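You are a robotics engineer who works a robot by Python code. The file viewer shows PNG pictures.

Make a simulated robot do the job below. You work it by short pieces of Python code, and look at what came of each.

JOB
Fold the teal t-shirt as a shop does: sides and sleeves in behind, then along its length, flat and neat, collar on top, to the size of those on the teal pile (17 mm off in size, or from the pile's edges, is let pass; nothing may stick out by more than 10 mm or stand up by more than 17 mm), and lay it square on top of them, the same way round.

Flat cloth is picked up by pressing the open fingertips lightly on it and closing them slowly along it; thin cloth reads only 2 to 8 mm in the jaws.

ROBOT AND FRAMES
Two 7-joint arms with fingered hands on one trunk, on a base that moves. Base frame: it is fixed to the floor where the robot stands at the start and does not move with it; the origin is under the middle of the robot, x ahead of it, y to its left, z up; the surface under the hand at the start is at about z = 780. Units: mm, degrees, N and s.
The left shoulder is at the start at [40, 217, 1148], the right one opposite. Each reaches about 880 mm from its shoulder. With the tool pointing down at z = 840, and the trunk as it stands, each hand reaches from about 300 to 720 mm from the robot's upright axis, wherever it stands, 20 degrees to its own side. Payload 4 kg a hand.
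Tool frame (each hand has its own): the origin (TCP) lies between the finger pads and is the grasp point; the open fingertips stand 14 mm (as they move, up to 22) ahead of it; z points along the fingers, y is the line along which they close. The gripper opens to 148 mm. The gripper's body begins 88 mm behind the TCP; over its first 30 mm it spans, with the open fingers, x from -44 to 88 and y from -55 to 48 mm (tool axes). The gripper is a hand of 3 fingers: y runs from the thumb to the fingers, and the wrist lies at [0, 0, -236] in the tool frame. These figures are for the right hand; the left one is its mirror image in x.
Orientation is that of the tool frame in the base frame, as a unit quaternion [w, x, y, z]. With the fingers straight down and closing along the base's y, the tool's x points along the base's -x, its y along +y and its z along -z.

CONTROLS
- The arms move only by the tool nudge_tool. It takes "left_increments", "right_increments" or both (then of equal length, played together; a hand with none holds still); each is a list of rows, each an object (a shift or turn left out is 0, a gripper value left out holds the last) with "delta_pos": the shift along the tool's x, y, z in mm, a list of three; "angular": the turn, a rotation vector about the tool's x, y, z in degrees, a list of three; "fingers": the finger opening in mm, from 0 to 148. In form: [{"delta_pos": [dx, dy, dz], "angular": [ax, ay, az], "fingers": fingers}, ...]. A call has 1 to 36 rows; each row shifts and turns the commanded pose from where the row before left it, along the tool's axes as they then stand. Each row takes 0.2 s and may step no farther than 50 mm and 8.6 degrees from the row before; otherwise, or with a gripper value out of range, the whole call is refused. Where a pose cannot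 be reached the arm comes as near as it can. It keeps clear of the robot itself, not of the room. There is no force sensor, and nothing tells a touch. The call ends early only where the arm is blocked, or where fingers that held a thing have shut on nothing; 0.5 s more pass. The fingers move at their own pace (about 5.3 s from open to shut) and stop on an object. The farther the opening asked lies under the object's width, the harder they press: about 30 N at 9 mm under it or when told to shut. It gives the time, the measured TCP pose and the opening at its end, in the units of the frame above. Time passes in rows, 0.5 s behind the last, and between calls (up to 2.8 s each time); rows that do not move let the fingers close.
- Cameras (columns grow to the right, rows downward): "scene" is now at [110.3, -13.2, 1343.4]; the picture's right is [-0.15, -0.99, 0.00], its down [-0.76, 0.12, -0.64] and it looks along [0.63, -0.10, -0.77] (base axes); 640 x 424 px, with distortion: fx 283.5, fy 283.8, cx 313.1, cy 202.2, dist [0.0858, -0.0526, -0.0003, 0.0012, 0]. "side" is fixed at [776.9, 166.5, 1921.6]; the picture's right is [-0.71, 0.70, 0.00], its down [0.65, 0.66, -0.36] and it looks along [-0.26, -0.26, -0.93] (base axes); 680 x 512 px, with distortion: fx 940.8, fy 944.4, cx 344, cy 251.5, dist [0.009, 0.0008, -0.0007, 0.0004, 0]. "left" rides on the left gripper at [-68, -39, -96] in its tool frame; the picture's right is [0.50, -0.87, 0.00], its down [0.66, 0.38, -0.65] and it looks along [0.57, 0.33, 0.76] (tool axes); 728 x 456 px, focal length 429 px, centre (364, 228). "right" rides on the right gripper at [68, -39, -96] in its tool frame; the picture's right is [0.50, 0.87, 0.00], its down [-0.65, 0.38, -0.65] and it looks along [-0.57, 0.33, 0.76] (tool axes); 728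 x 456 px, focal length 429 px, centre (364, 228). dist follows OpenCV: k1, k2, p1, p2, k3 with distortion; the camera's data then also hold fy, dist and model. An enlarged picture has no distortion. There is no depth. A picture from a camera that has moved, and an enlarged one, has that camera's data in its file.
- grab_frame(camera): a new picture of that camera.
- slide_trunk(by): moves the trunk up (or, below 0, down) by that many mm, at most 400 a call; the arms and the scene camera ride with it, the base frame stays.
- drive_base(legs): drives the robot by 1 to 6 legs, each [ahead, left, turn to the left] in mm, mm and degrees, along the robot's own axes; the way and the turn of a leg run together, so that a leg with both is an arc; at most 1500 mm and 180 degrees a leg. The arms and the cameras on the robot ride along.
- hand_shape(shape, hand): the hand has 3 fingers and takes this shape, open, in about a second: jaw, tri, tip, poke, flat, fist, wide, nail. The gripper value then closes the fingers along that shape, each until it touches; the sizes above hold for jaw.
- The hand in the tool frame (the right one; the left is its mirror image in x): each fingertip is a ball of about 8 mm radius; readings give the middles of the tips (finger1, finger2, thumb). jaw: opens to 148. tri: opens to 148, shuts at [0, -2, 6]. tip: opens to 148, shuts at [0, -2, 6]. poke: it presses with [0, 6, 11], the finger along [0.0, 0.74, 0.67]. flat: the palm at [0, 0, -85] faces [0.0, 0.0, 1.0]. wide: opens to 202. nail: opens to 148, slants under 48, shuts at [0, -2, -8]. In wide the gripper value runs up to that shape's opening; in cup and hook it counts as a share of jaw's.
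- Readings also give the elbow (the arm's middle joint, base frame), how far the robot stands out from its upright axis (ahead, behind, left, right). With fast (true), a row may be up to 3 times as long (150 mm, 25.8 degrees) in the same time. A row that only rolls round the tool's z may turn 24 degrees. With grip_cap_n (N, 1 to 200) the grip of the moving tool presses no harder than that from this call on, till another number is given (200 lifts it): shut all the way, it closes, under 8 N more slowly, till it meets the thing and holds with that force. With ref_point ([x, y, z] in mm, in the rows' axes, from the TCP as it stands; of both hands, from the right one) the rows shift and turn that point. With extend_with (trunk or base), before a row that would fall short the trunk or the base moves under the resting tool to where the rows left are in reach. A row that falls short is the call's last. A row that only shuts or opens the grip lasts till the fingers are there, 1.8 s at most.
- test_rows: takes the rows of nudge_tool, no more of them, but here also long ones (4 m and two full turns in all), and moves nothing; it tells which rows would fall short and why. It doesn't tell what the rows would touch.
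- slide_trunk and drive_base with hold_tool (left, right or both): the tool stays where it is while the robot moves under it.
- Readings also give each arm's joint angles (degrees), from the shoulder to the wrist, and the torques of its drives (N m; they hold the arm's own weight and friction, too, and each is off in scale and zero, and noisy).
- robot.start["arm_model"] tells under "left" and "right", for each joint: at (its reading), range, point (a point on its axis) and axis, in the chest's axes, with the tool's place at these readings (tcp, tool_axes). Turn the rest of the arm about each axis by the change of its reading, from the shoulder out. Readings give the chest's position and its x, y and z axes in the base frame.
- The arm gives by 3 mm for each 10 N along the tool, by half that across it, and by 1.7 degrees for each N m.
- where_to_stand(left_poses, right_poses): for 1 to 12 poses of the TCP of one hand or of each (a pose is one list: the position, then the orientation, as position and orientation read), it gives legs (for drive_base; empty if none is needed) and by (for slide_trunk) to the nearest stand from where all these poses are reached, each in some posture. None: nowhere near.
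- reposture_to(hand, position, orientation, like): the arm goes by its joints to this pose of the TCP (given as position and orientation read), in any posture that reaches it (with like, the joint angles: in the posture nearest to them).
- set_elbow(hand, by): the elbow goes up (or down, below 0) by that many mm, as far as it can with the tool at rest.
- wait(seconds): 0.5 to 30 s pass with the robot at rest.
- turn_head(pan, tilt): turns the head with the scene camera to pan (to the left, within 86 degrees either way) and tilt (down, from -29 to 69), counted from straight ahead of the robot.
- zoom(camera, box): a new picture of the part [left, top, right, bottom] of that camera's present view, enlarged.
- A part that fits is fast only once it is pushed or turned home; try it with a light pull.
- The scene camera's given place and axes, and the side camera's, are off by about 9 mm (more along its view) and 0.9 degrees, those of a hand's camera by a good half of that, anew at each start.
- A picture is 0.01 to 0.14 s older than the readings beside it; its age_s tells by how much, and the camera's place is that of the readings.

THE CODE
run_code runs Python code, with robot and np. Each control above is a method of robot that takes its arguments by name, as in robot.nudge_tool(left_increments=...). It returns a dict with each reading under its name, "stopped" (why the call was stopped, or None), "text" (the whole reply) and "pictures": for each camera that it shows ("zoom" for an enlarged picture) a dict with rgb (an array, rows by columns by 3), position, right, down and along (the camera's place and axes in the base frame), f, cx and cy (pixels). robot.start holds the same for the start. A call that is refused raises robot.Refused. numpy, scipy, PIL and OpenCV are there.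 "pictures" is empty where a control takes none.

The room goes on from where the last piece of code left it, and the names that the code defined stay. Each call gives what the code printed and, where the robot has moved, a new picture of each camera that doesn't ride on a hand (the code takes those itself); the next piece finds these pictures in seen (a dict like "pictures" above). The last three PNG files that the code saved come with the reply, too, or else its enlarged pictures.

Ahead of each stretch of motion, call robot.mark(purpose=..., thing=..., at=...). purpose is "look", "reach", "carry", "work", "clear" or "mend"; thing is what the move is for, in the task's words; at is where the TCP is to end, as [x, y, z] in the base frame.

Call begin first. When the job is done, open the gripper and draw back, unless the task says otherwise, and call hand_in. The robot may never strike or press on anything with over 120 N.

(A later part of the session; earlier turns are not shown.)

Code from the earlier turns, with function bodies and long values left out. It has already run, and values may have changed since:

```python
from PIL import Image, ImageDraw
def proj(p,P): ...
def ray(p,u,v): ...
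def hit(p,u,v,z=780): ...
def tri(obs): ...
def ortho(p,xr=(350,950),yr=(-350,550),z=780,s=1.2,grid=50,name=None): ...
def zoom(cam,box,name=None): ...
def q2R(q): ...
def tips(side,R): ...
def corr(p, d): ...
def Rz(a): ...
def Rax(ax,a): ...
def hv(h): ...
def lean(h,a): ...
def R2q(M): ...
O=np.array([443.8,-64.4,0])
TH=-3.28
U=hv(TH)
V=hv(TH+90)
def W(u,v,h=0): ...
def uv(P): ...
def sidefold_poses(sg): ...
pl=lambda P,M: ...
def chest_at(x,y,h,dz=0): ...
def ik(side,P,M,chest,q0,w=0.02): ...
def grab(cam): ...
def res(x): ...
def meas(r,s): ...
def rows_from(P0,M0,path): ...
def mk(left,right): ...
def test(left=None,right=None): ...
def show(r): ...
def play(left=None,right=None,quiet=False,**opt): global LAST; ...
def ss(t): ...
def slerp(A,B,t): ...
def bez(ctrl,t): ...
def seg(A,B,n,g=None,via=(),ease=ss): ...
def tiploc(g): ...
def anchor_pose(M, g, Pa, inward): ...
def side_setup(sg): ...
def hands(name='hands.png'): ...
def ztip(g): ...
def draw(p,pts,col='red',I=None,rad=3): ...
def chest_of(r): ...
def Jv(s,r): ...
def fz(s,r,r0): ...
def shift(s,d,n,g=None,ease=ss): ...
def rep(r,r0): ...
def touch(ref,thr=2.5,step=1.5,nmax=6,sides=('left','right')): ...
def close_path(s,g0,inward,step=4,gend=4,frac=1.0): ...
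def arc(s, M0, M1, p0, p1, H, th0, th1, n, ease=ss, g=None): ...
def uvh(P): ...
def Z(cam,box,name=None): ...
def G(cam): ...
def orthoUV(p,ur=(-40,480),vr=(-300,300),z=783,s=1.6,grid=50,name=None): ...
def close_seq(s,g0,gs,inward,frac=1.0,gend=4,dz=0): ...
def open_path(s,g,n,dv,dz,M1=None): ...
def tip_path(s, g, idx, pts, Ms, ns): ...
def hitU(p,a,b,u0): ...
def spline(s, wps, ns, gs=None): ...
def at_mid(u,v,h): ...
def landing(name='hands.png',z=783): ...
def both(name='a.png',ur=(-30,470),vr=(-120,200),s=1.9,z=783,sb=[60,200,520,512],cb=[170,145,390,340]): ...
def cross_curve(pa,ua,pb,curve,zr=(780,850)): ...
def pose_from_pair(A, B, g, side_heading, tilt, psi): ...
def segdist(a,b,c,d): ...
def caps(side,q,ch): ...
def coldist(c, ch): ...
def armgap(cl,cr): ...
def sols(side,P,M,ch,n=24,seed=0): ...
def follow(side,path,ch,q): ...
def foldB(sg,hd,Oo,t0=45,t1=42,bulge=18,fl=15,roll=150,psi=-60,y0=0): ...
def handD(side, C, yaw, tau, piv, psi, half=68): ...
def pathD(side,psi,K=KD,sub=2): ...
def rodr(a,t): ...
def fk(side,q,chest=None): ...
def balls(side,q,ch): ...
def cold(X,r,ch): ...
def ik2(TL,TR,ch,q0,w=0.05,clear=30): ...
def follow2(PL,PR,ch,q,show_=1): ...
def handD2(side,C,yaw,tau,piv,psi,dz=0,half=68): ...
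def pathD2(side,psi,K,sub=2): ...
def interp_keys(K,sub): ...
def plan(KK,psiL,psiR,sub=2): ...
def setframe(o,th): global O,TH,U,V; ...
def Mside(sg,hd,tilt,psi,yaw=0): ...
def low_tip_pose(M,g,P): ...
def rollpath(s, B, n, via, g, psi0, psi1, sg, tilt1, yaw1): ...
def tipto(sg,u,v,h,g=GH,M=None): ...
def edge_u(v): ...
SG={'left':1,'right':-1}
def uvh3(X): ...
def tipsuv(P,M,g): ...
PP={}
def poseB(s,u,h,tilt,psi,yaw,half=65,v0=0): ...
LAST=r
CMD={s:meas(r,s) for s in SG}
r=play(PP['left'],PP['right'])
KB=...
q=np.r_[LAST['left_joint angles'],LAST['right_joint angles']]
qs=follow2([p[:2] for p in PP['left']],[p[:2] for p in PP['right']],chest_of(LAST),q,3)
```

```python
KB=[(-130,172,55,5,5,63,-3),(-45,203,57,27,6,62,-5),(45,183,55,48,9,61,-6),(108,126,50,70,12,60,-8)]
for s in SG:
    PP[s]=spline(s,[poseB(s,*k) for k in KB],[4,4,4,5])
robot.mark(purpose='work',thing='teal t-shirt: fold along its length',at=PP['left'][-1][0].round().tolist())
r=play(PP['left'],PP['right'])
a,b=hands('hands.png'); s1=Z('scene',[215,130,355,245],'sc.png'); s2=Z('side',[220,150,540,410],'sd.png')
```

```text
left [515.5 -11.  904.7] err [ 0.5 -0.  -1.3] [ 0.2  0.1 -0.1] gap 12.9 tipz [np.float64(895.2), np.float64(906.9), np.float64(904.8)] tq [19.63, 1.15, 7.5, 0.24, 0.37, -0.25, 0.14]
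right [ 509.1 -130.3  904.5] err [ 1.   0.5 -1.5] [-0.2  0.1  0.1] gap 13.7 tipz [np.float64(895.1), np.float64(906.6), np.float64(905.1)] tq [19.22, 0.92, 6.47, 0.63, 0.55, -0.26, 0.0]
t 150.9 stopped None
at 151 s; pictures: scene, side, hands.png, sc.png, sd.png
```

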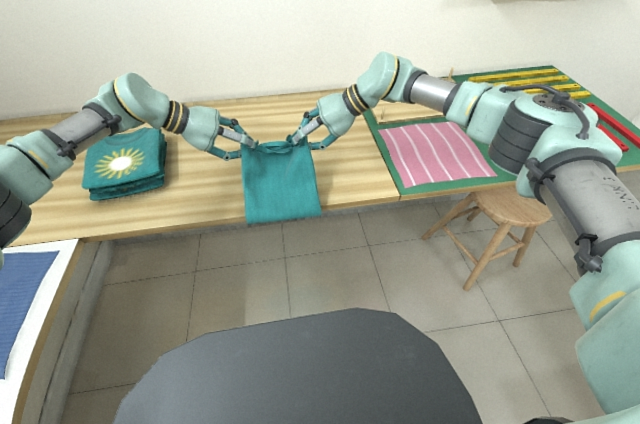

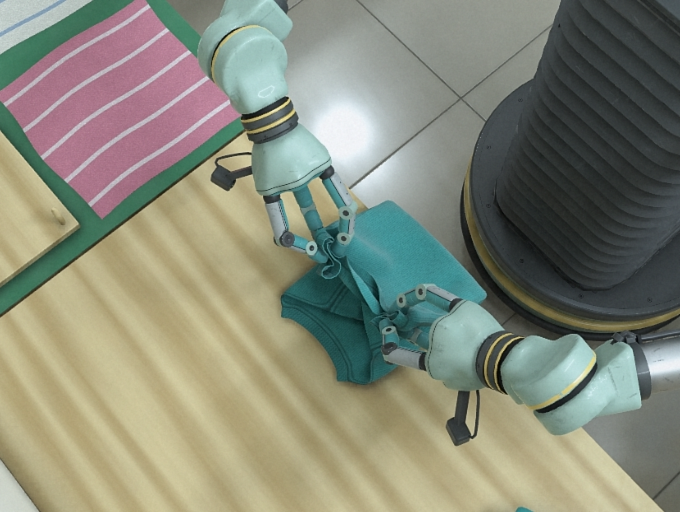

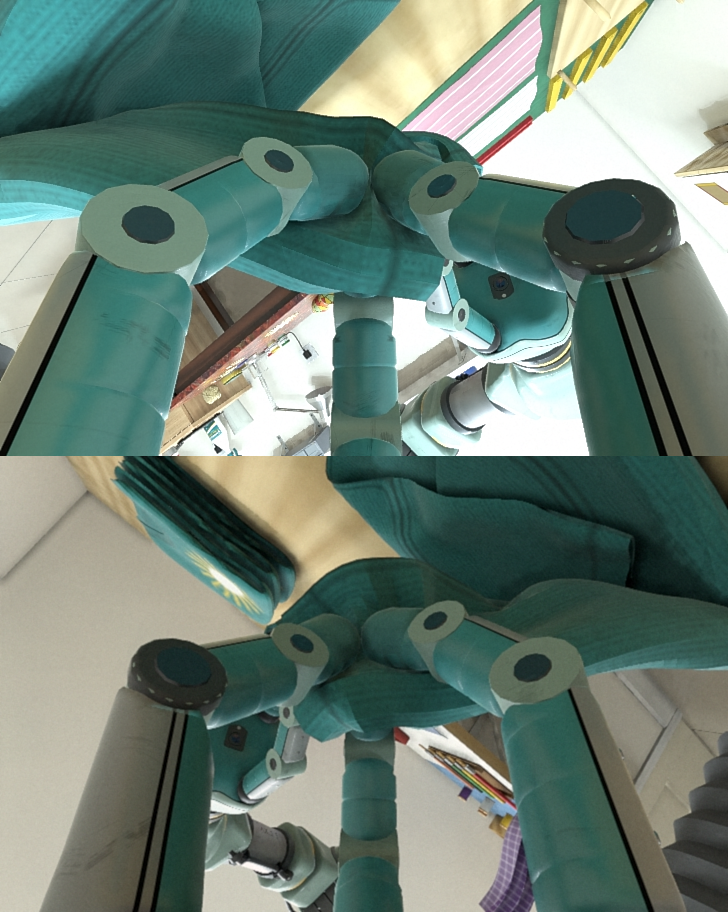

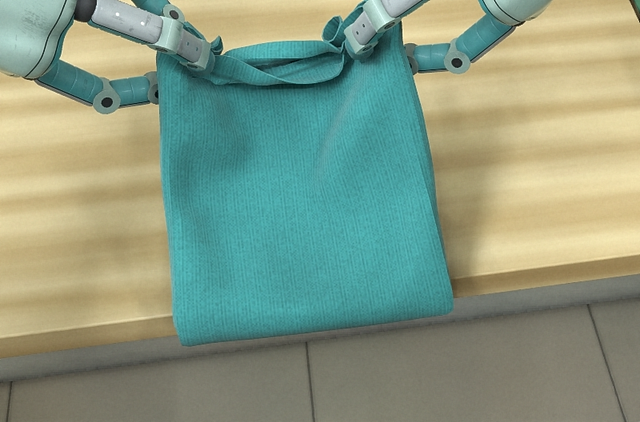

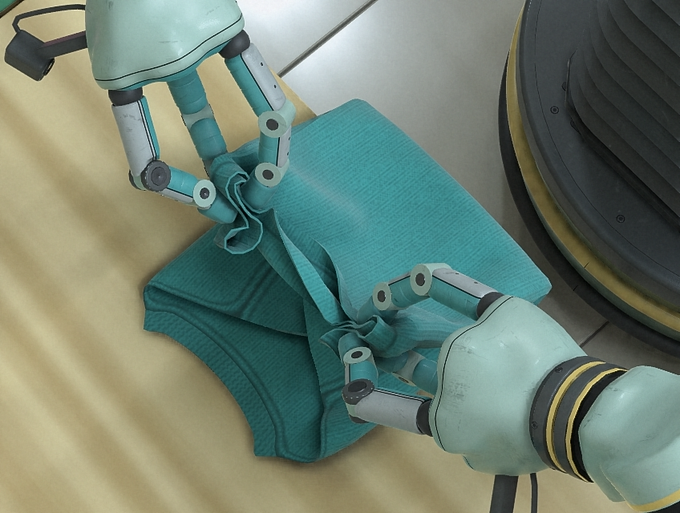

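```python
for nm,obs in dict(Lnose=[(s1,183,342),(s2,549,287)],Rnose=[(s1,452,306),(s2,362,101)]).items():
    X,e=tri(obs); print(nm,uvh3(X),np.round(e,1))
for px in[(145,329),(255,456)]: print(uvh3(hit(s2,*px,785)))
for px in[(360,99),(400,130),(470,198),(530,262),(550,284)]: print([uvh3(hit(s2,*px,780+h)) for h in(0,15)])
both('a.png',ur=(-80,220),vr=(-140,140),s=2.1,z=795,sb=[220,150,540,410],cb=[215,130,355,245])
```

```text
Lnose [-28.9  78.6   4.7] [0.6 0.6]
Rnose [-27.2 -97.4   3.3] [0.2 0.2]
[183.4 -70.9   5. ]
[185.   36.8   5. ]
[array([ -28.3, -100.5,    0. ]), array([-23.2, -96. ,  15. ])]
[array([-33. , -66.4,   0. ]), array([-27.9, -62.3,  15. ])]
[array([-34.5,  -0.6,   0. ]), array([-29.3,   2.6,  15. ])]
[array([-33. ,  57.1,   0. ]), array([-27.9,  59.6,  15. ])]
[array([-32.2,  76.3,   0. ]), array([-27.1,  78.5,  15. ])]
at 151 s; pictures: a.png
```

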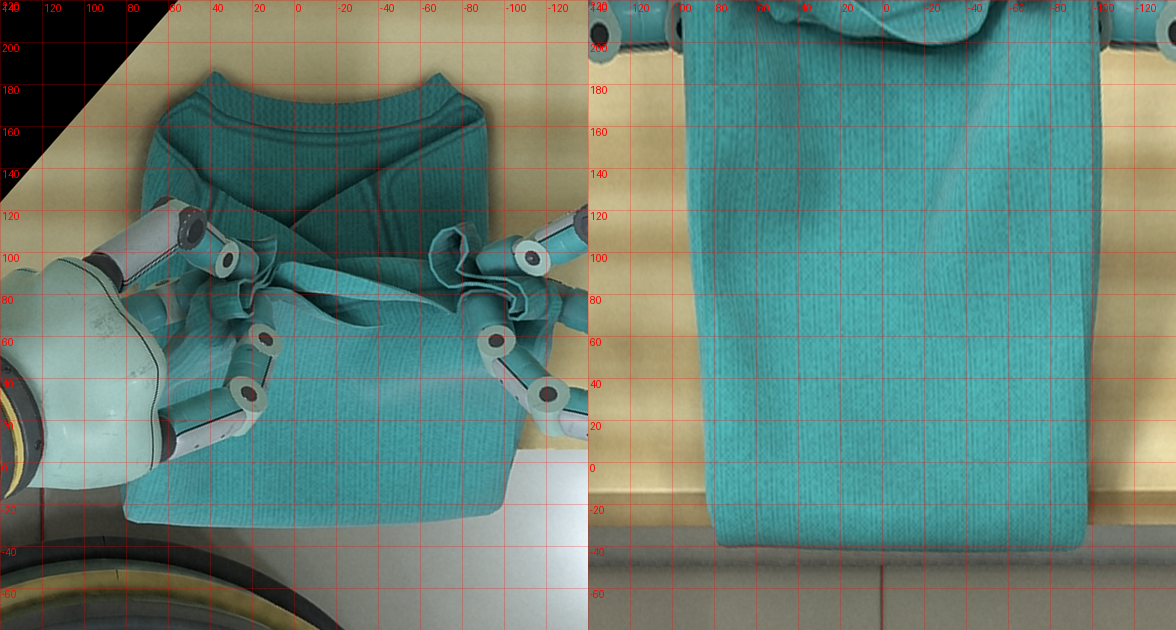

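```python
KB=[(125,76,48,92,13,59,-8.5),(128,42,47,108,13,58,-8.5)]
for s in SG:
    PP[s]=spline(s,[poseB(s,*k) for k in KB],[4,4])
test(PP['left'],PP['right'])
robot.mark(purpose='work',thing='teal t-shirt: fold along its length',at=PP['left'][-1][0].round().tolist())
r=play(PP['left'],PP['right']); REF=r
a,b=hands('hands.png'); s1=Z('scene',[215,130,355,245],'sc.png'); 
both('a.png',ur=(-80,220),vr=(-140,140),s=2.1,z=805,sb=[220,150,540,410],cb=[215,130,355,245])
```

```text
left_increments 8 max step 17.5 5.7
right_increments 8 max step 17.5 5.7
every row is in reach
left fingertips at the last pose, as now bent (base frame): [[530.0, -13.0, 812.0], [534.0, -23.0, 825.0], [546.0, -14.0, 816.0]]
right fingertips at the last pose, as now bent (base frame): [[523.0, -131.0, 812.0], [528.0, -121.0, 826.0], [538.0, -132.0, 816.0]]
left [535.  -14.6 820.6] err [ 0.2  0.  -1.4] [0.3 0.1 0.1] gap 12.9 tipz [np.float64(811.9), np.float64(825.3), np.float64(815.4)] tq [20.12, 0.57, 5.64, 0.31, 0.38, -0.05, 0.14]
right [ 528.9 -130.2  820.7] err [ 0.7  0.2 -1.3] [-0.1  0.1  0.1] gap 12.2 tipz [np.float64(812.4), np.float64(825.0), np.float64(816.3)] tq [18.86, 0.78, 4.8, 0.58, 0.59, -0.12, 0.02]
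t 153.9 stopped None
at 155 s; pictures: scene, side, hands.png, sc.png, a.png
```

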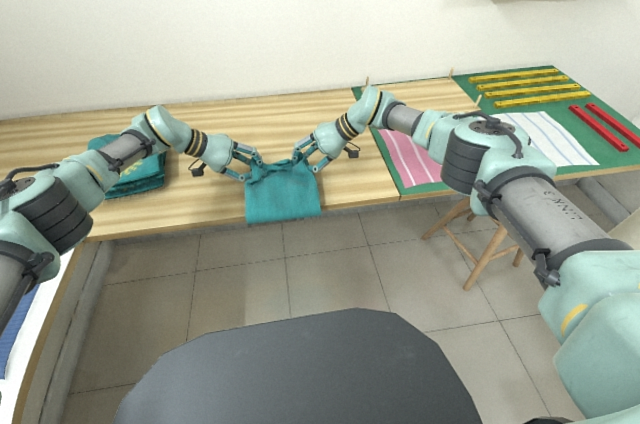

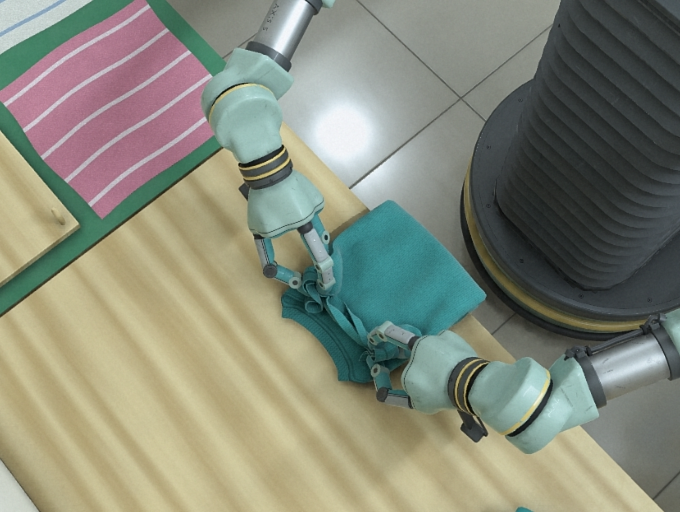

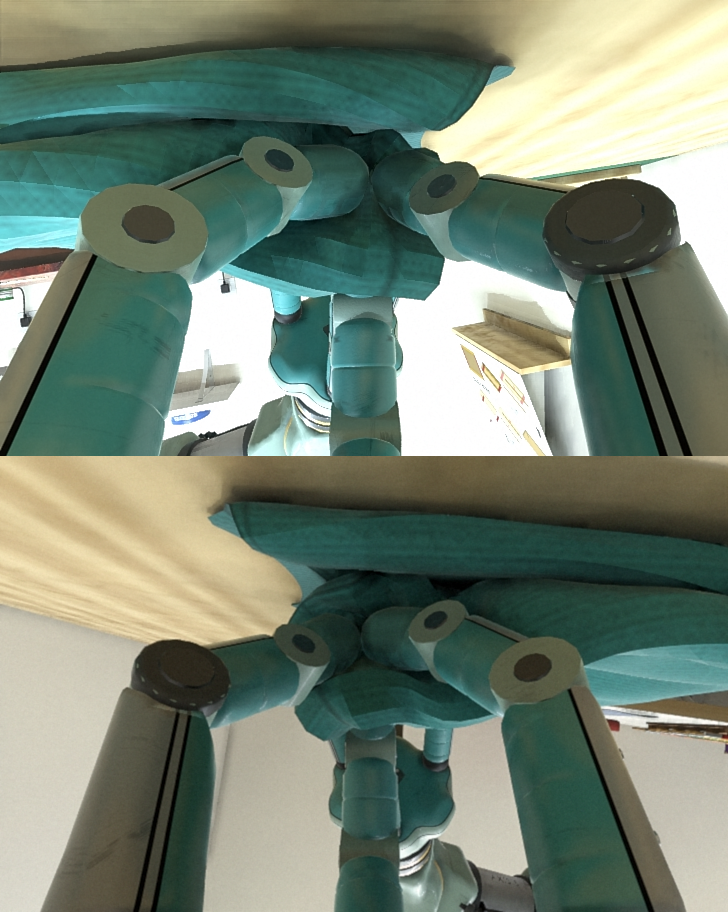

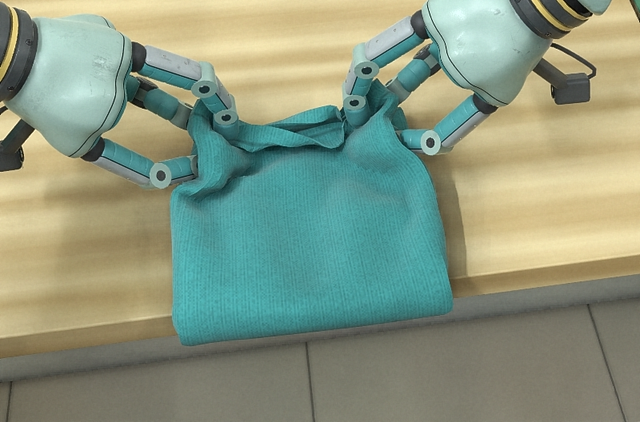

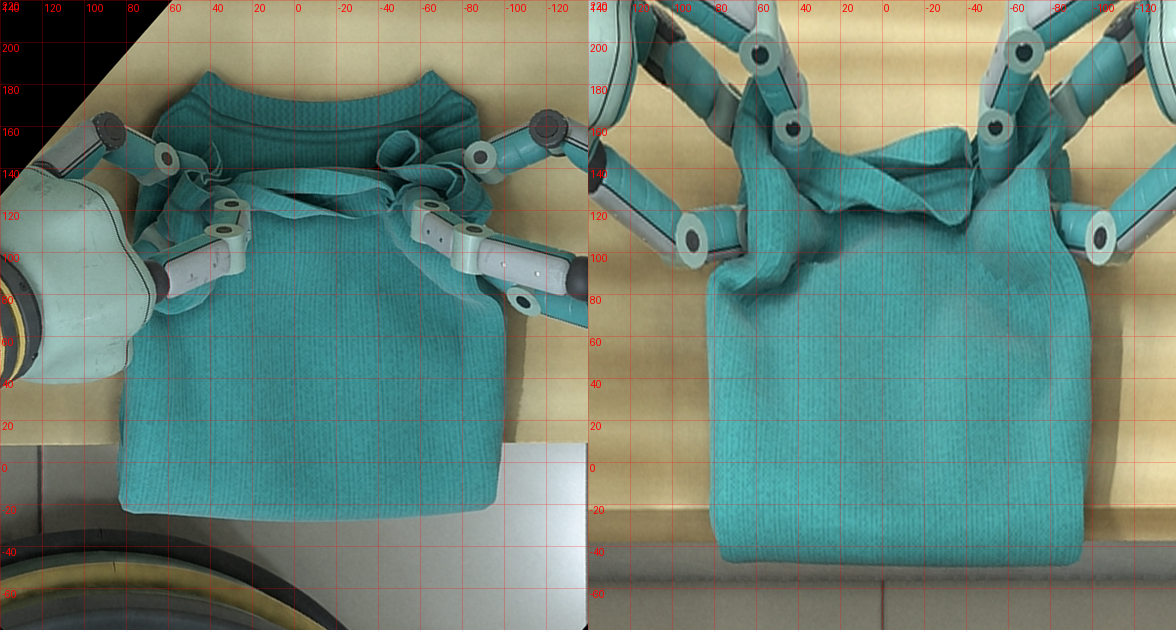

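```python
for s in SG:
    A=poseB(s,136,41,47,108,11,61,-8.5)
    PP[s]=seg(CMD[s],A,3)+[(A[0],A[1],g) for g in (20,26,32,38,40)]
t=test(PP['left'],PP['right'])
if 'every row' in t['text']:
    robot.mark(purpose='clear',thing='hem of the teal t-shirt',at=PP['left'][-1][0].round().tolist())
    r=play(PP['left'],PP['right'])
    a,b=hands('hands.png'); s1=Z('scene',[215,130,355,245],'sc.png'); 
    both('a.png',ur=(-80,220),vr=(-140,140),s=2.1,z=805,sb=[220,150,540,410],cb=[215,130,355,245])
```

```text
left_increments 8 max step 4.1 1.0
right_increments 8 max step 4.1 1.0
every row is in reach
left fingertips at the last pose, as now bent (base frame): [[538.0, -10.0, 811.0], [542.0, -20.0, 824.0], [554.0, -11.0, 815.0]]
right fingertips at the last pose, as now bent (base frame): [[530.0, -135.0, 811.0], [535.0, -124.0, 823.0], [546.0, -135.0, 815.0]]
left [545.2 -12.2 819.1] err [ 2.2 -0.1 -1.9] [ 0.3  0.4 -0. ] gap 38.9 tipz [np.float64(801.9), np.float64(835.1), np.float64(809.0)] tq [21.08, 0.14, 5.04, 0.0, 0.53, 0.14, 0.11]
right [ 539.2 -133.9  819.5] err [ 3.2 -0.  -1.5] [-0.   0.3  0. ] gap 39.2 tipz [np.float64(802.3), np.float64(834.6), np.float64(809.2)] tq [19.94, -0.03, 3.41, 0.03, 0.68, 0.1, -0.05]
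t 157.9 stopped None
at 158 s; pictures: scene, side, hands.png, sc.png, a.png
```

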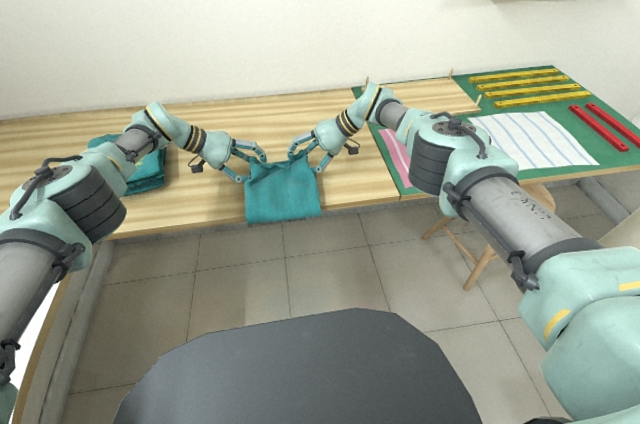

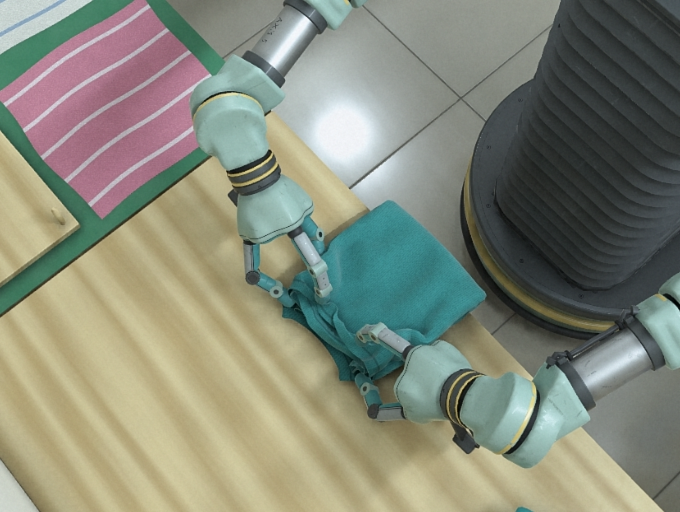

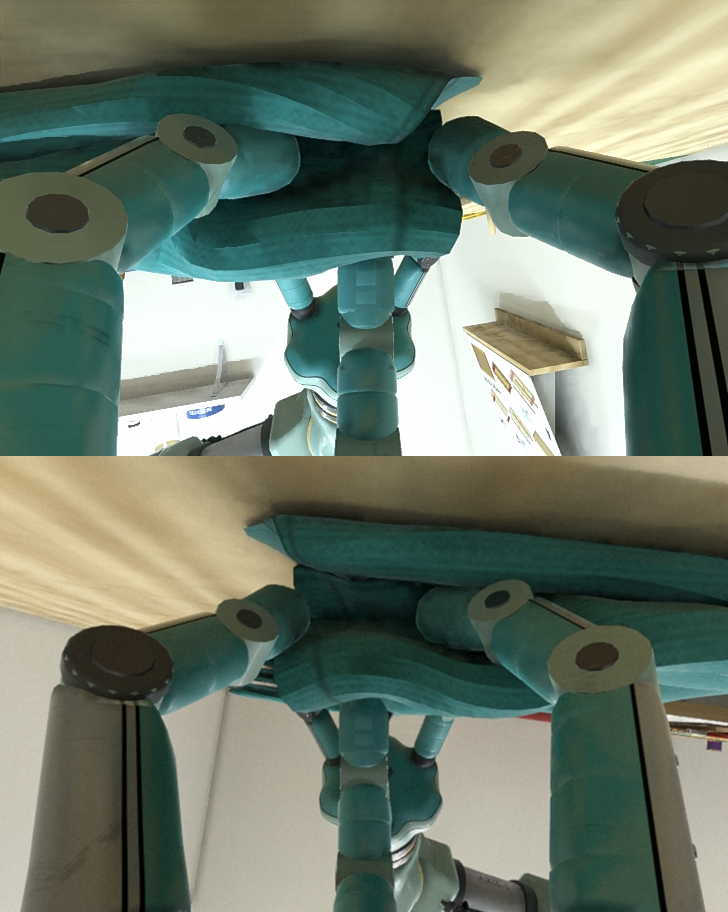

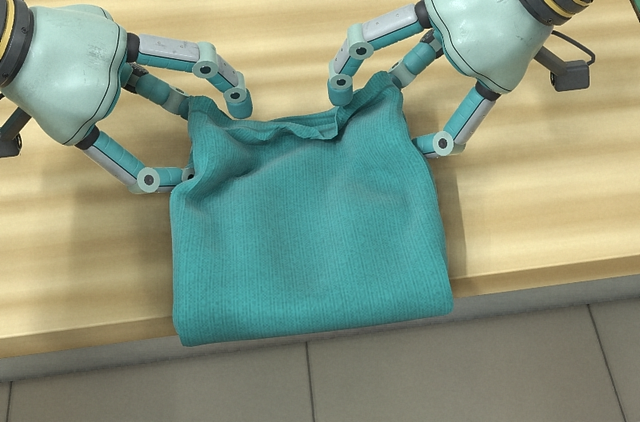

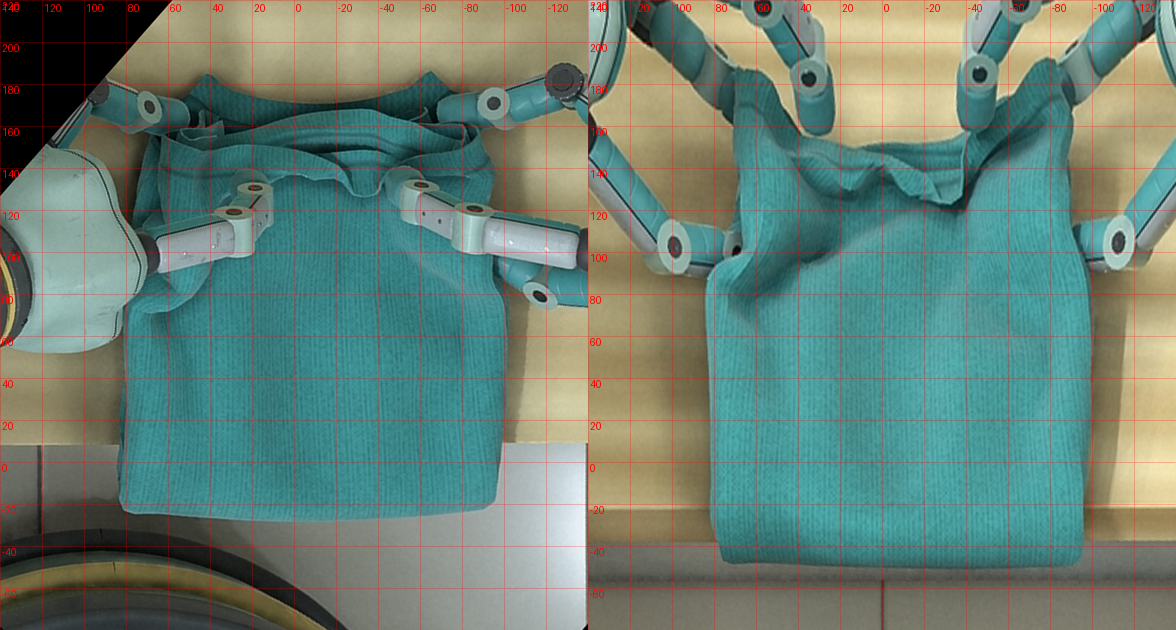

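```python
for s in SG:
    PP[s]=spline(s,[poseB(s,135,46,47,108,11,78,-8.5),poseB(s,132,49,47,108,12,108,-8.5),poseB(s,120,70,47,104,14,140,-8.5)],[3,4,3],40)
robot.mark(purpose='clear',thing='hem of the teal t-shirt',at=PP['left'][-1][0].round().tolist())
r=play(PP['left'],PP['right'])
a,b=hands('hands.png'); s1=Z('scene',[215,130,355,245],'sc.png'); 
both('a.png',ur=(-80,220),vr=(-140,140),s=2.1,z=805,sb=[220,150,540,410],cb=[215,130,355,245])
```

```text
left [532.4  68.4 849.3] err [ 0.8  0.7 -0.7] [-0.2  0.3 -0.2] gap 38.9 tipz [np.float64(831.1), np.float64(865.2), np.float64(840.6)] tq [20.44, 0.4, 6.63, -0.42, 0.53, 0.1, 0.03]
right [ 515.9 -211.8  848.8] err [ 0.4  0.  -1.2] [0.1 0.4 0.3] gap 39.2 tipz [np.float64(830.6), np.float64(863.7), np.float64(839.8)] tq [19.37, 0.52, 5.38, -0.02, 0.67, 0.01, -0.05]
t 161.1 stopped None
at 161 s; pictures: scene, side, hands.png, sc.png, a.png
```

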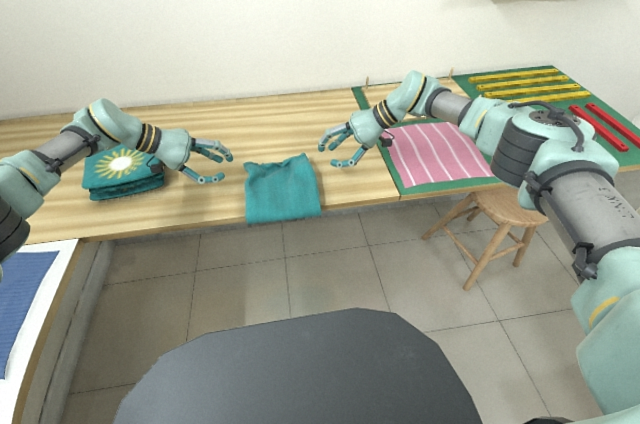

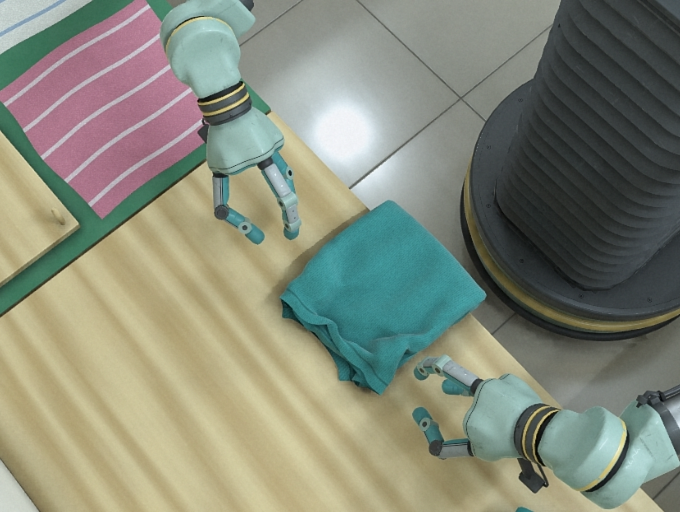

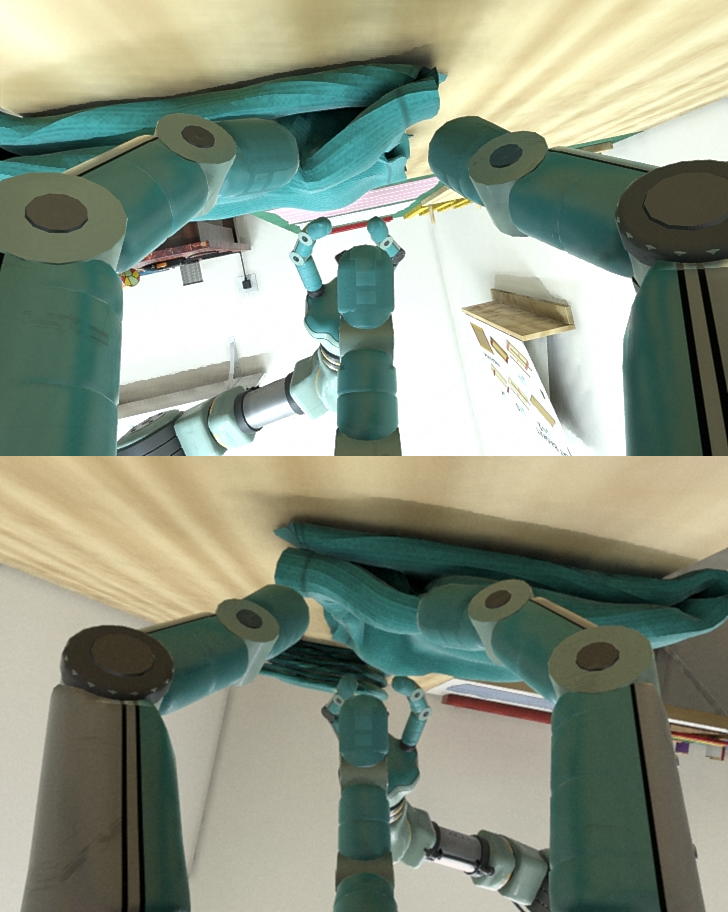

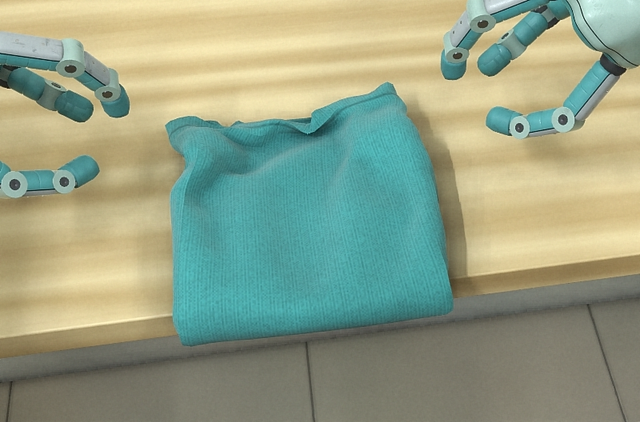

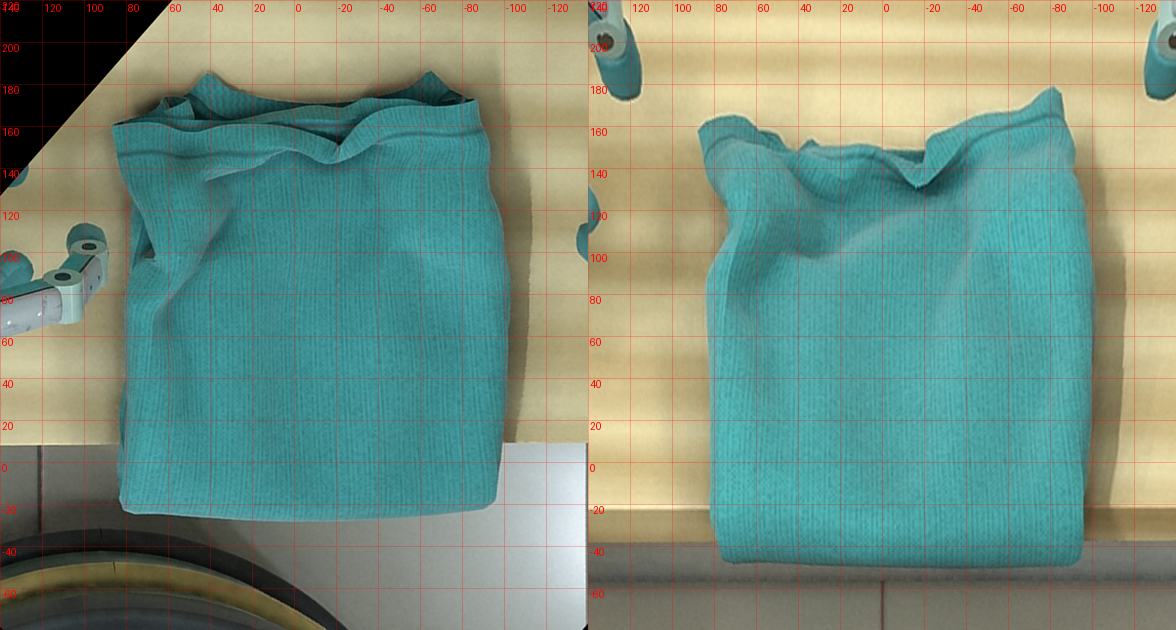

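```python
p1=Z('scene',[70,115,190,210],'p1.png')
zl=Z('left',[0,30,480,260]); zr=Z('right',[250,30,728,260])
Image.fromarray(np.vstack([zl['rgb'][::-1,::-1],zr['rgb'][::-1,::-1]])).save('hz.png')
s2=Z('side',[250,180,510,410],'sd.png')
```

```text
at 161 s; pictures: p1.png, hz.png, sd.png
```

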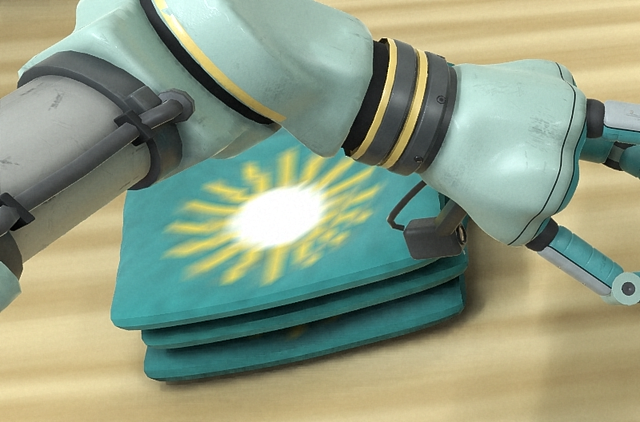

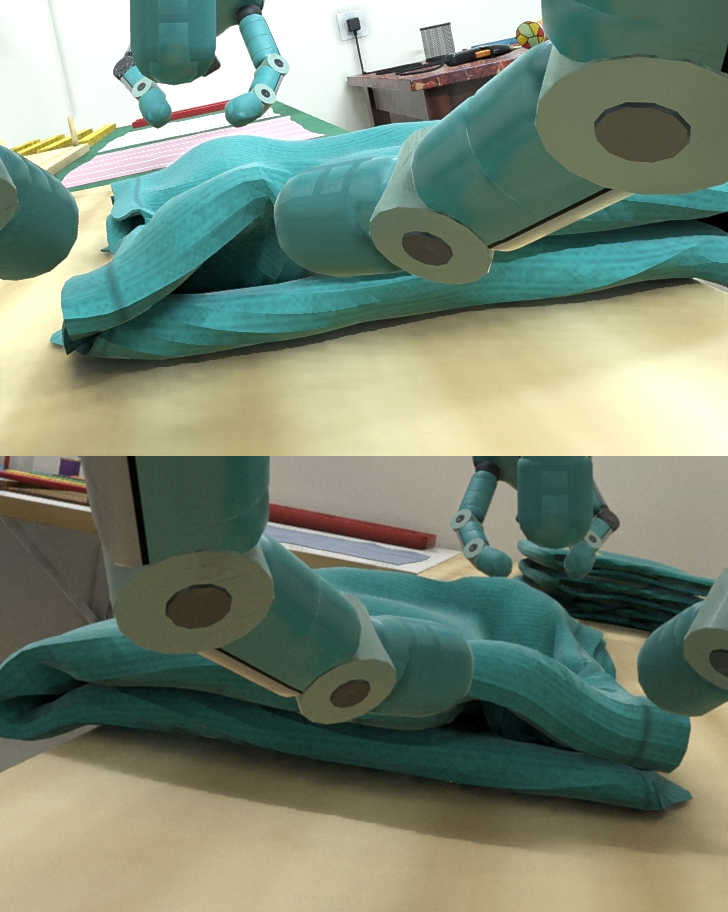

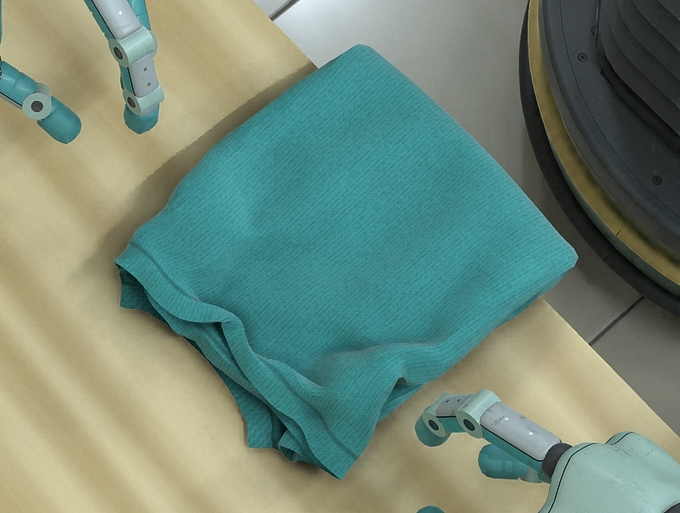

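```python
zl=Z('left',[0,30,480,260]); zr=Z('right',[250,30,728,260])
def hitv(p,x,y,v):
    d=ray(p,x,y); t=(v-(p['position']-O)@V)/(d@V); return uvh3(p['position']+t*d)
# right side view (flipped picture coordinates -> original)
F=lambda x,y:(727-x,455-y)
for nm,(x,y) in dict(nose=(0,225),nosebot=(20,283),nosetop=(60,178),top110=(120,160),arch=(520,188),hemtop=(688,262),hembot=(682,312),colbot=(660,354),coltip=(692,342),bottom_at_edge=(95,270)).items(): print('R',nm,hitv(zr,*F(x,y),-90),hitv(zr,*F(x,y),-75))
for nm,(x,y) in dict(arch=(250,168),hemtop=(64,282),hembot=(68,335),roll=(400,280),rollbot=(400,322),top=(640,198),mid=(400,122)).items(): print('L',nm,hitv(zl,*F(x,y),78),hitv(zl,*F(x,y),60))
print(uvh3(zl['position']),uvh3(zr['position']))
```

```text
R nose [-23.6 -90.    8.7] [-34.6 -75.    2.9]
R nosebot [-16.1 -90.   -6.6] [-26.4 -75.  -13.7]
R nosetop [ -9.6 -90.   24.7] [-19.5 -75.   20.2]
R top110 [  5.6 -90.   32.7] [ -3.  -75.   28.8]
R arch [116.1 -90.   45.4] [116.5 -75.   42.6]
R hemtop [168.1 -90.   33. ] [172.6 -75.   29.2]
R hembot [169.4 -90.   18.2] [174.  -75.   13.1]
R colbot [165.5 -90.    4.7] [169.9 -75.   -1.4]
R coltip [174.1 -90.    9.9] [179.2 -75.    4.2]
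R bottom_at_edge [  3.5 -90.    0.7] [ -5.3 -75.   -5.8]
L arch [107.   78.   51.2] [106.3  60.   48.3]
L hemtop [163.3  78.   29.8] [168.4  60.   24.6]
L hembot [165.3  78.   14.9] [170.6  60.    8.2]
L roll [73.2 78.  13.7] [69.1 60.   6.9]
L rollbot [75.3 78.   2.3] [71.4 60.  -5.6]
L top [ 8.3 78.  24.1] [-2.5 60.  18.3]
L mid [65.7 78.  55.8] [60.8 60.  53.3]
[113.4 252.9  79.8] [ 111.8 -274.7   80.4]
at 161 s; pictures: 358_zoom.png, 359_zoom.png
```

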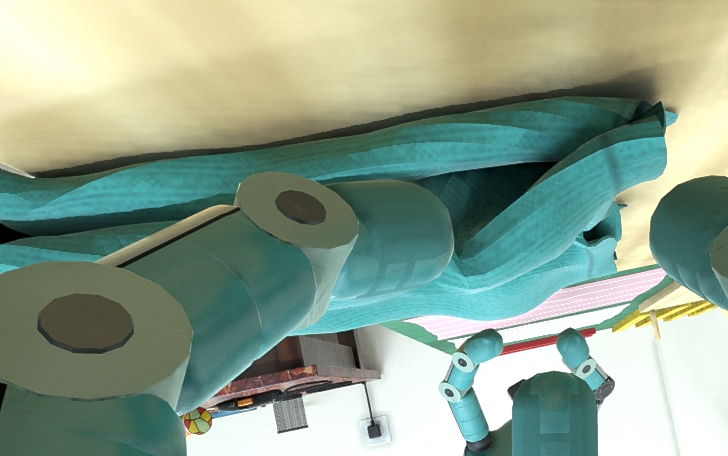

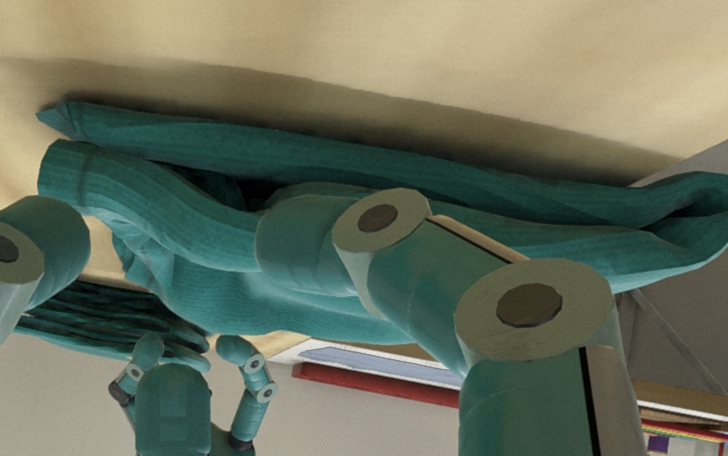

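```python
def pairpose(s,u,v,h,g=40,tilt=40,psi=120,yaw=3):
    M=Mside(SG[s],TH,tilt,psi,yaw); T=tiploc(g)@M.T; k=np.argsort(T[:,2])[:2]
    return (W(u,v,h)-T[k].mean(0),M)
VD={'left':63,'right':-79}
for s in SG:
    PP[s]=spline(s,[pairpose(s,70,VD[s]+SG[s]*18,68),pairpose(s,46,VD[s],52),pairpose(s,46,VD[s],35)],[4,3,3],40)
    print(tipsuv(*PP[s][-1][:2],40))
t=test(PP['left'],PP['right'])
if 'every row' in t['text']:
    robot.mark(purpose='reach',thing='top half of the folded teal t-shirt',at=PP['left'][-1][0].round().tolist())
    r=play(PP['left'],PP['right'])
    a=G('left');b=G('right'); Image.fromarray(np.vstack([a['rgb'][::-1,::-1],b['rgb'][::-1,::-1]])).save('hands.png')
    both('a.png',ur=(-80,220),vr=(-140,140),s=2.1,z=805,sb=[220,150,540,410],cb=[215,130,355,245])
```

```text
[array([47.7, 30.9, 62. ]), array([21.8, 61.7, 35. ]), array([70.2, 64.3, 35. ])]
[array([ 21.8, -77.7,  35. ]), array([ 47.7, -46.9,  62. ]), array([ 70.2, -80.3,  35. ])]
left_increments 10 max step 25.7 3.3
right_increments 10 max step 25.9 3.3
every row is in reach
left fingertips at the last pose, as now bent (base frame): [[430.0, 3.0, 814.0], [454.0, -29.0, 841.0], [479.0, 3.0, 814.0]]
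right fingertips at the last pose, as now bent (base frame): [[422.0, -135.0, 814.0], [450.0, -106.0, 840.0], [470.0, -141.0, 813.0]]
left [453.7  -3.  828. ] err [-0.   0.7 -0.1] [-0.   0.3 -0.1] gap 38.9 tipz [np.float64(814.9), np.float64(841.6), np.float64(814.9)] tq [19.07, 0.84, 7.98, -0.39, 0.39, -0.05, 0.09]
right [ 446.6 -131.3  827.3] err [ 0.2 -0.3 -0.8] [-0.   0.3  0.3] gap 39.2 tipz [np.float64(814.1), np.float64(839.8), np.float64(813.8)] tq [17.96, 0.16, 6.57, 0.0, 0.51, -0.15, -0.02]
t 164.0 stopped None
at 164 s; pictures: scene, side, hands.png, a.png
```

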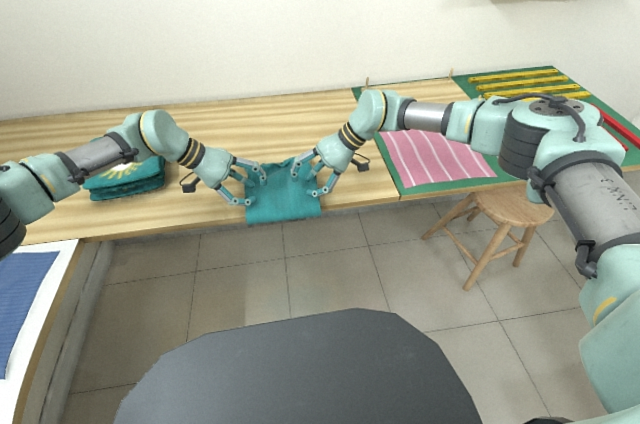

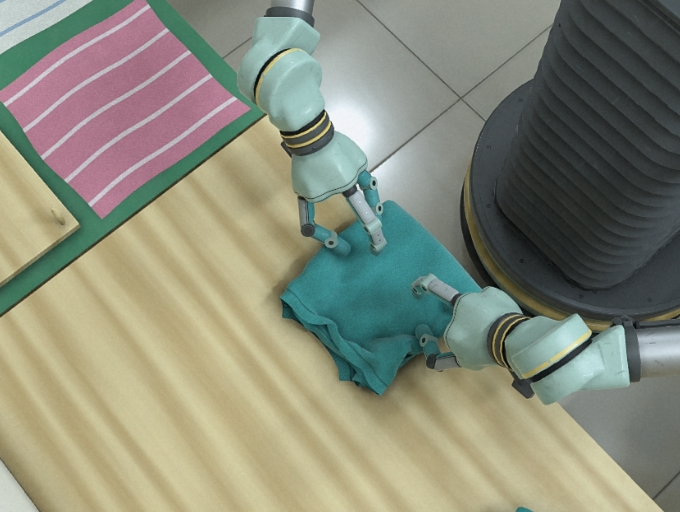

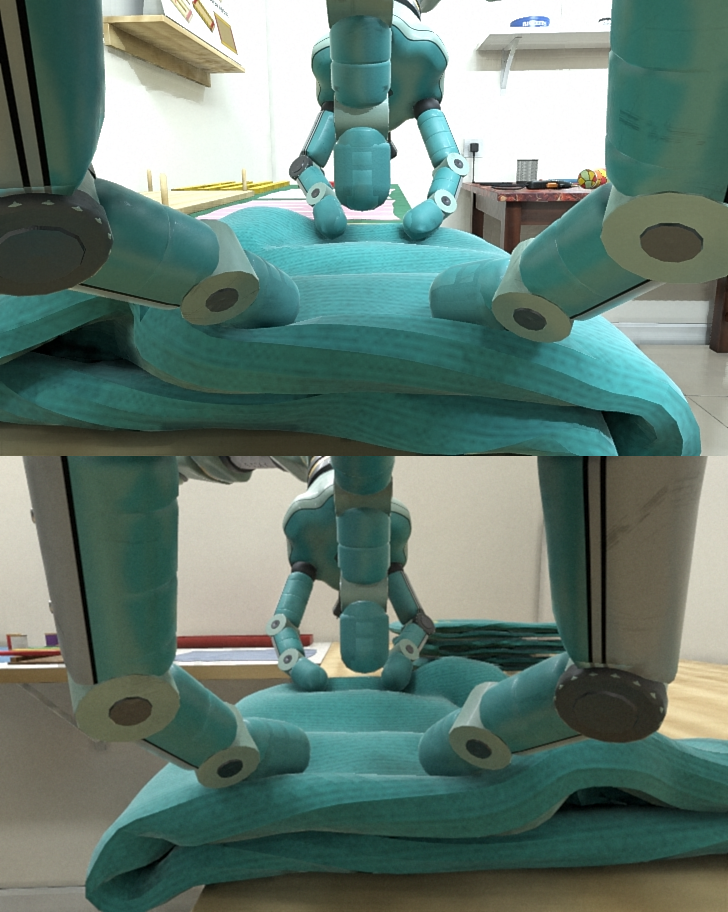

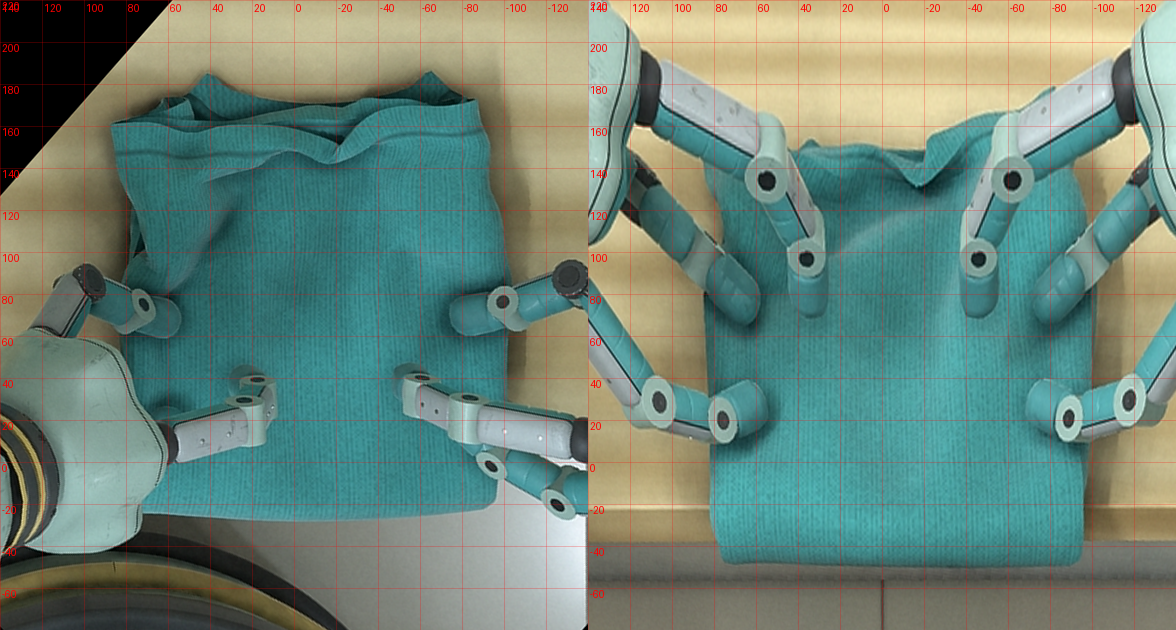

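```python
for s in SG:
    PP[s]=seg(CMD[s],pairpose(s,24,VD[s],34),6)
robot.mark(purpose='work',thing='top half of the folded teal t-shirt: smooth it to length',at=PP['left'][-1][0].round().tolist())
r=play(PP['left'],PP['right'])
a=G('left');b=G('right'); Image.fromarray(np.vstack([a['rgb'][::-1,::-1],b['rgb'][::-1,::-1]])).save('hands.png')
both('a.png',ur=(-80,220),vr=(-140,140),s=2.1,z=805,sb=[220,150,540,410],cb=[215,130,355,245])
```

```text
left [432.   -1.7 827.2] err [0.2 0.7 0.1] [-0.   0.3 -0.1] gap 38.9 tipz [np.float64(814.1), np.float64(840.8), np.float64(814.1)] tq [18.42, 1.14, 8.0, -0.15, 0.31, -0.08, 0.09]
right [ 425.2 -130.2  826.4] err [ 0.8 -0.5 -0.7] [-0.   0.3  0.3] gap 39.2 tipz [np.float64(813.2), np.float64(838.9), np.float64(812.9)] tq [17.79, 1.03, 6.98, 0.29, 0.44, -0.24, 0.01]
t 165.8 stopped None
at 166 s; pictures: scene, side, hands.png, a.png
```

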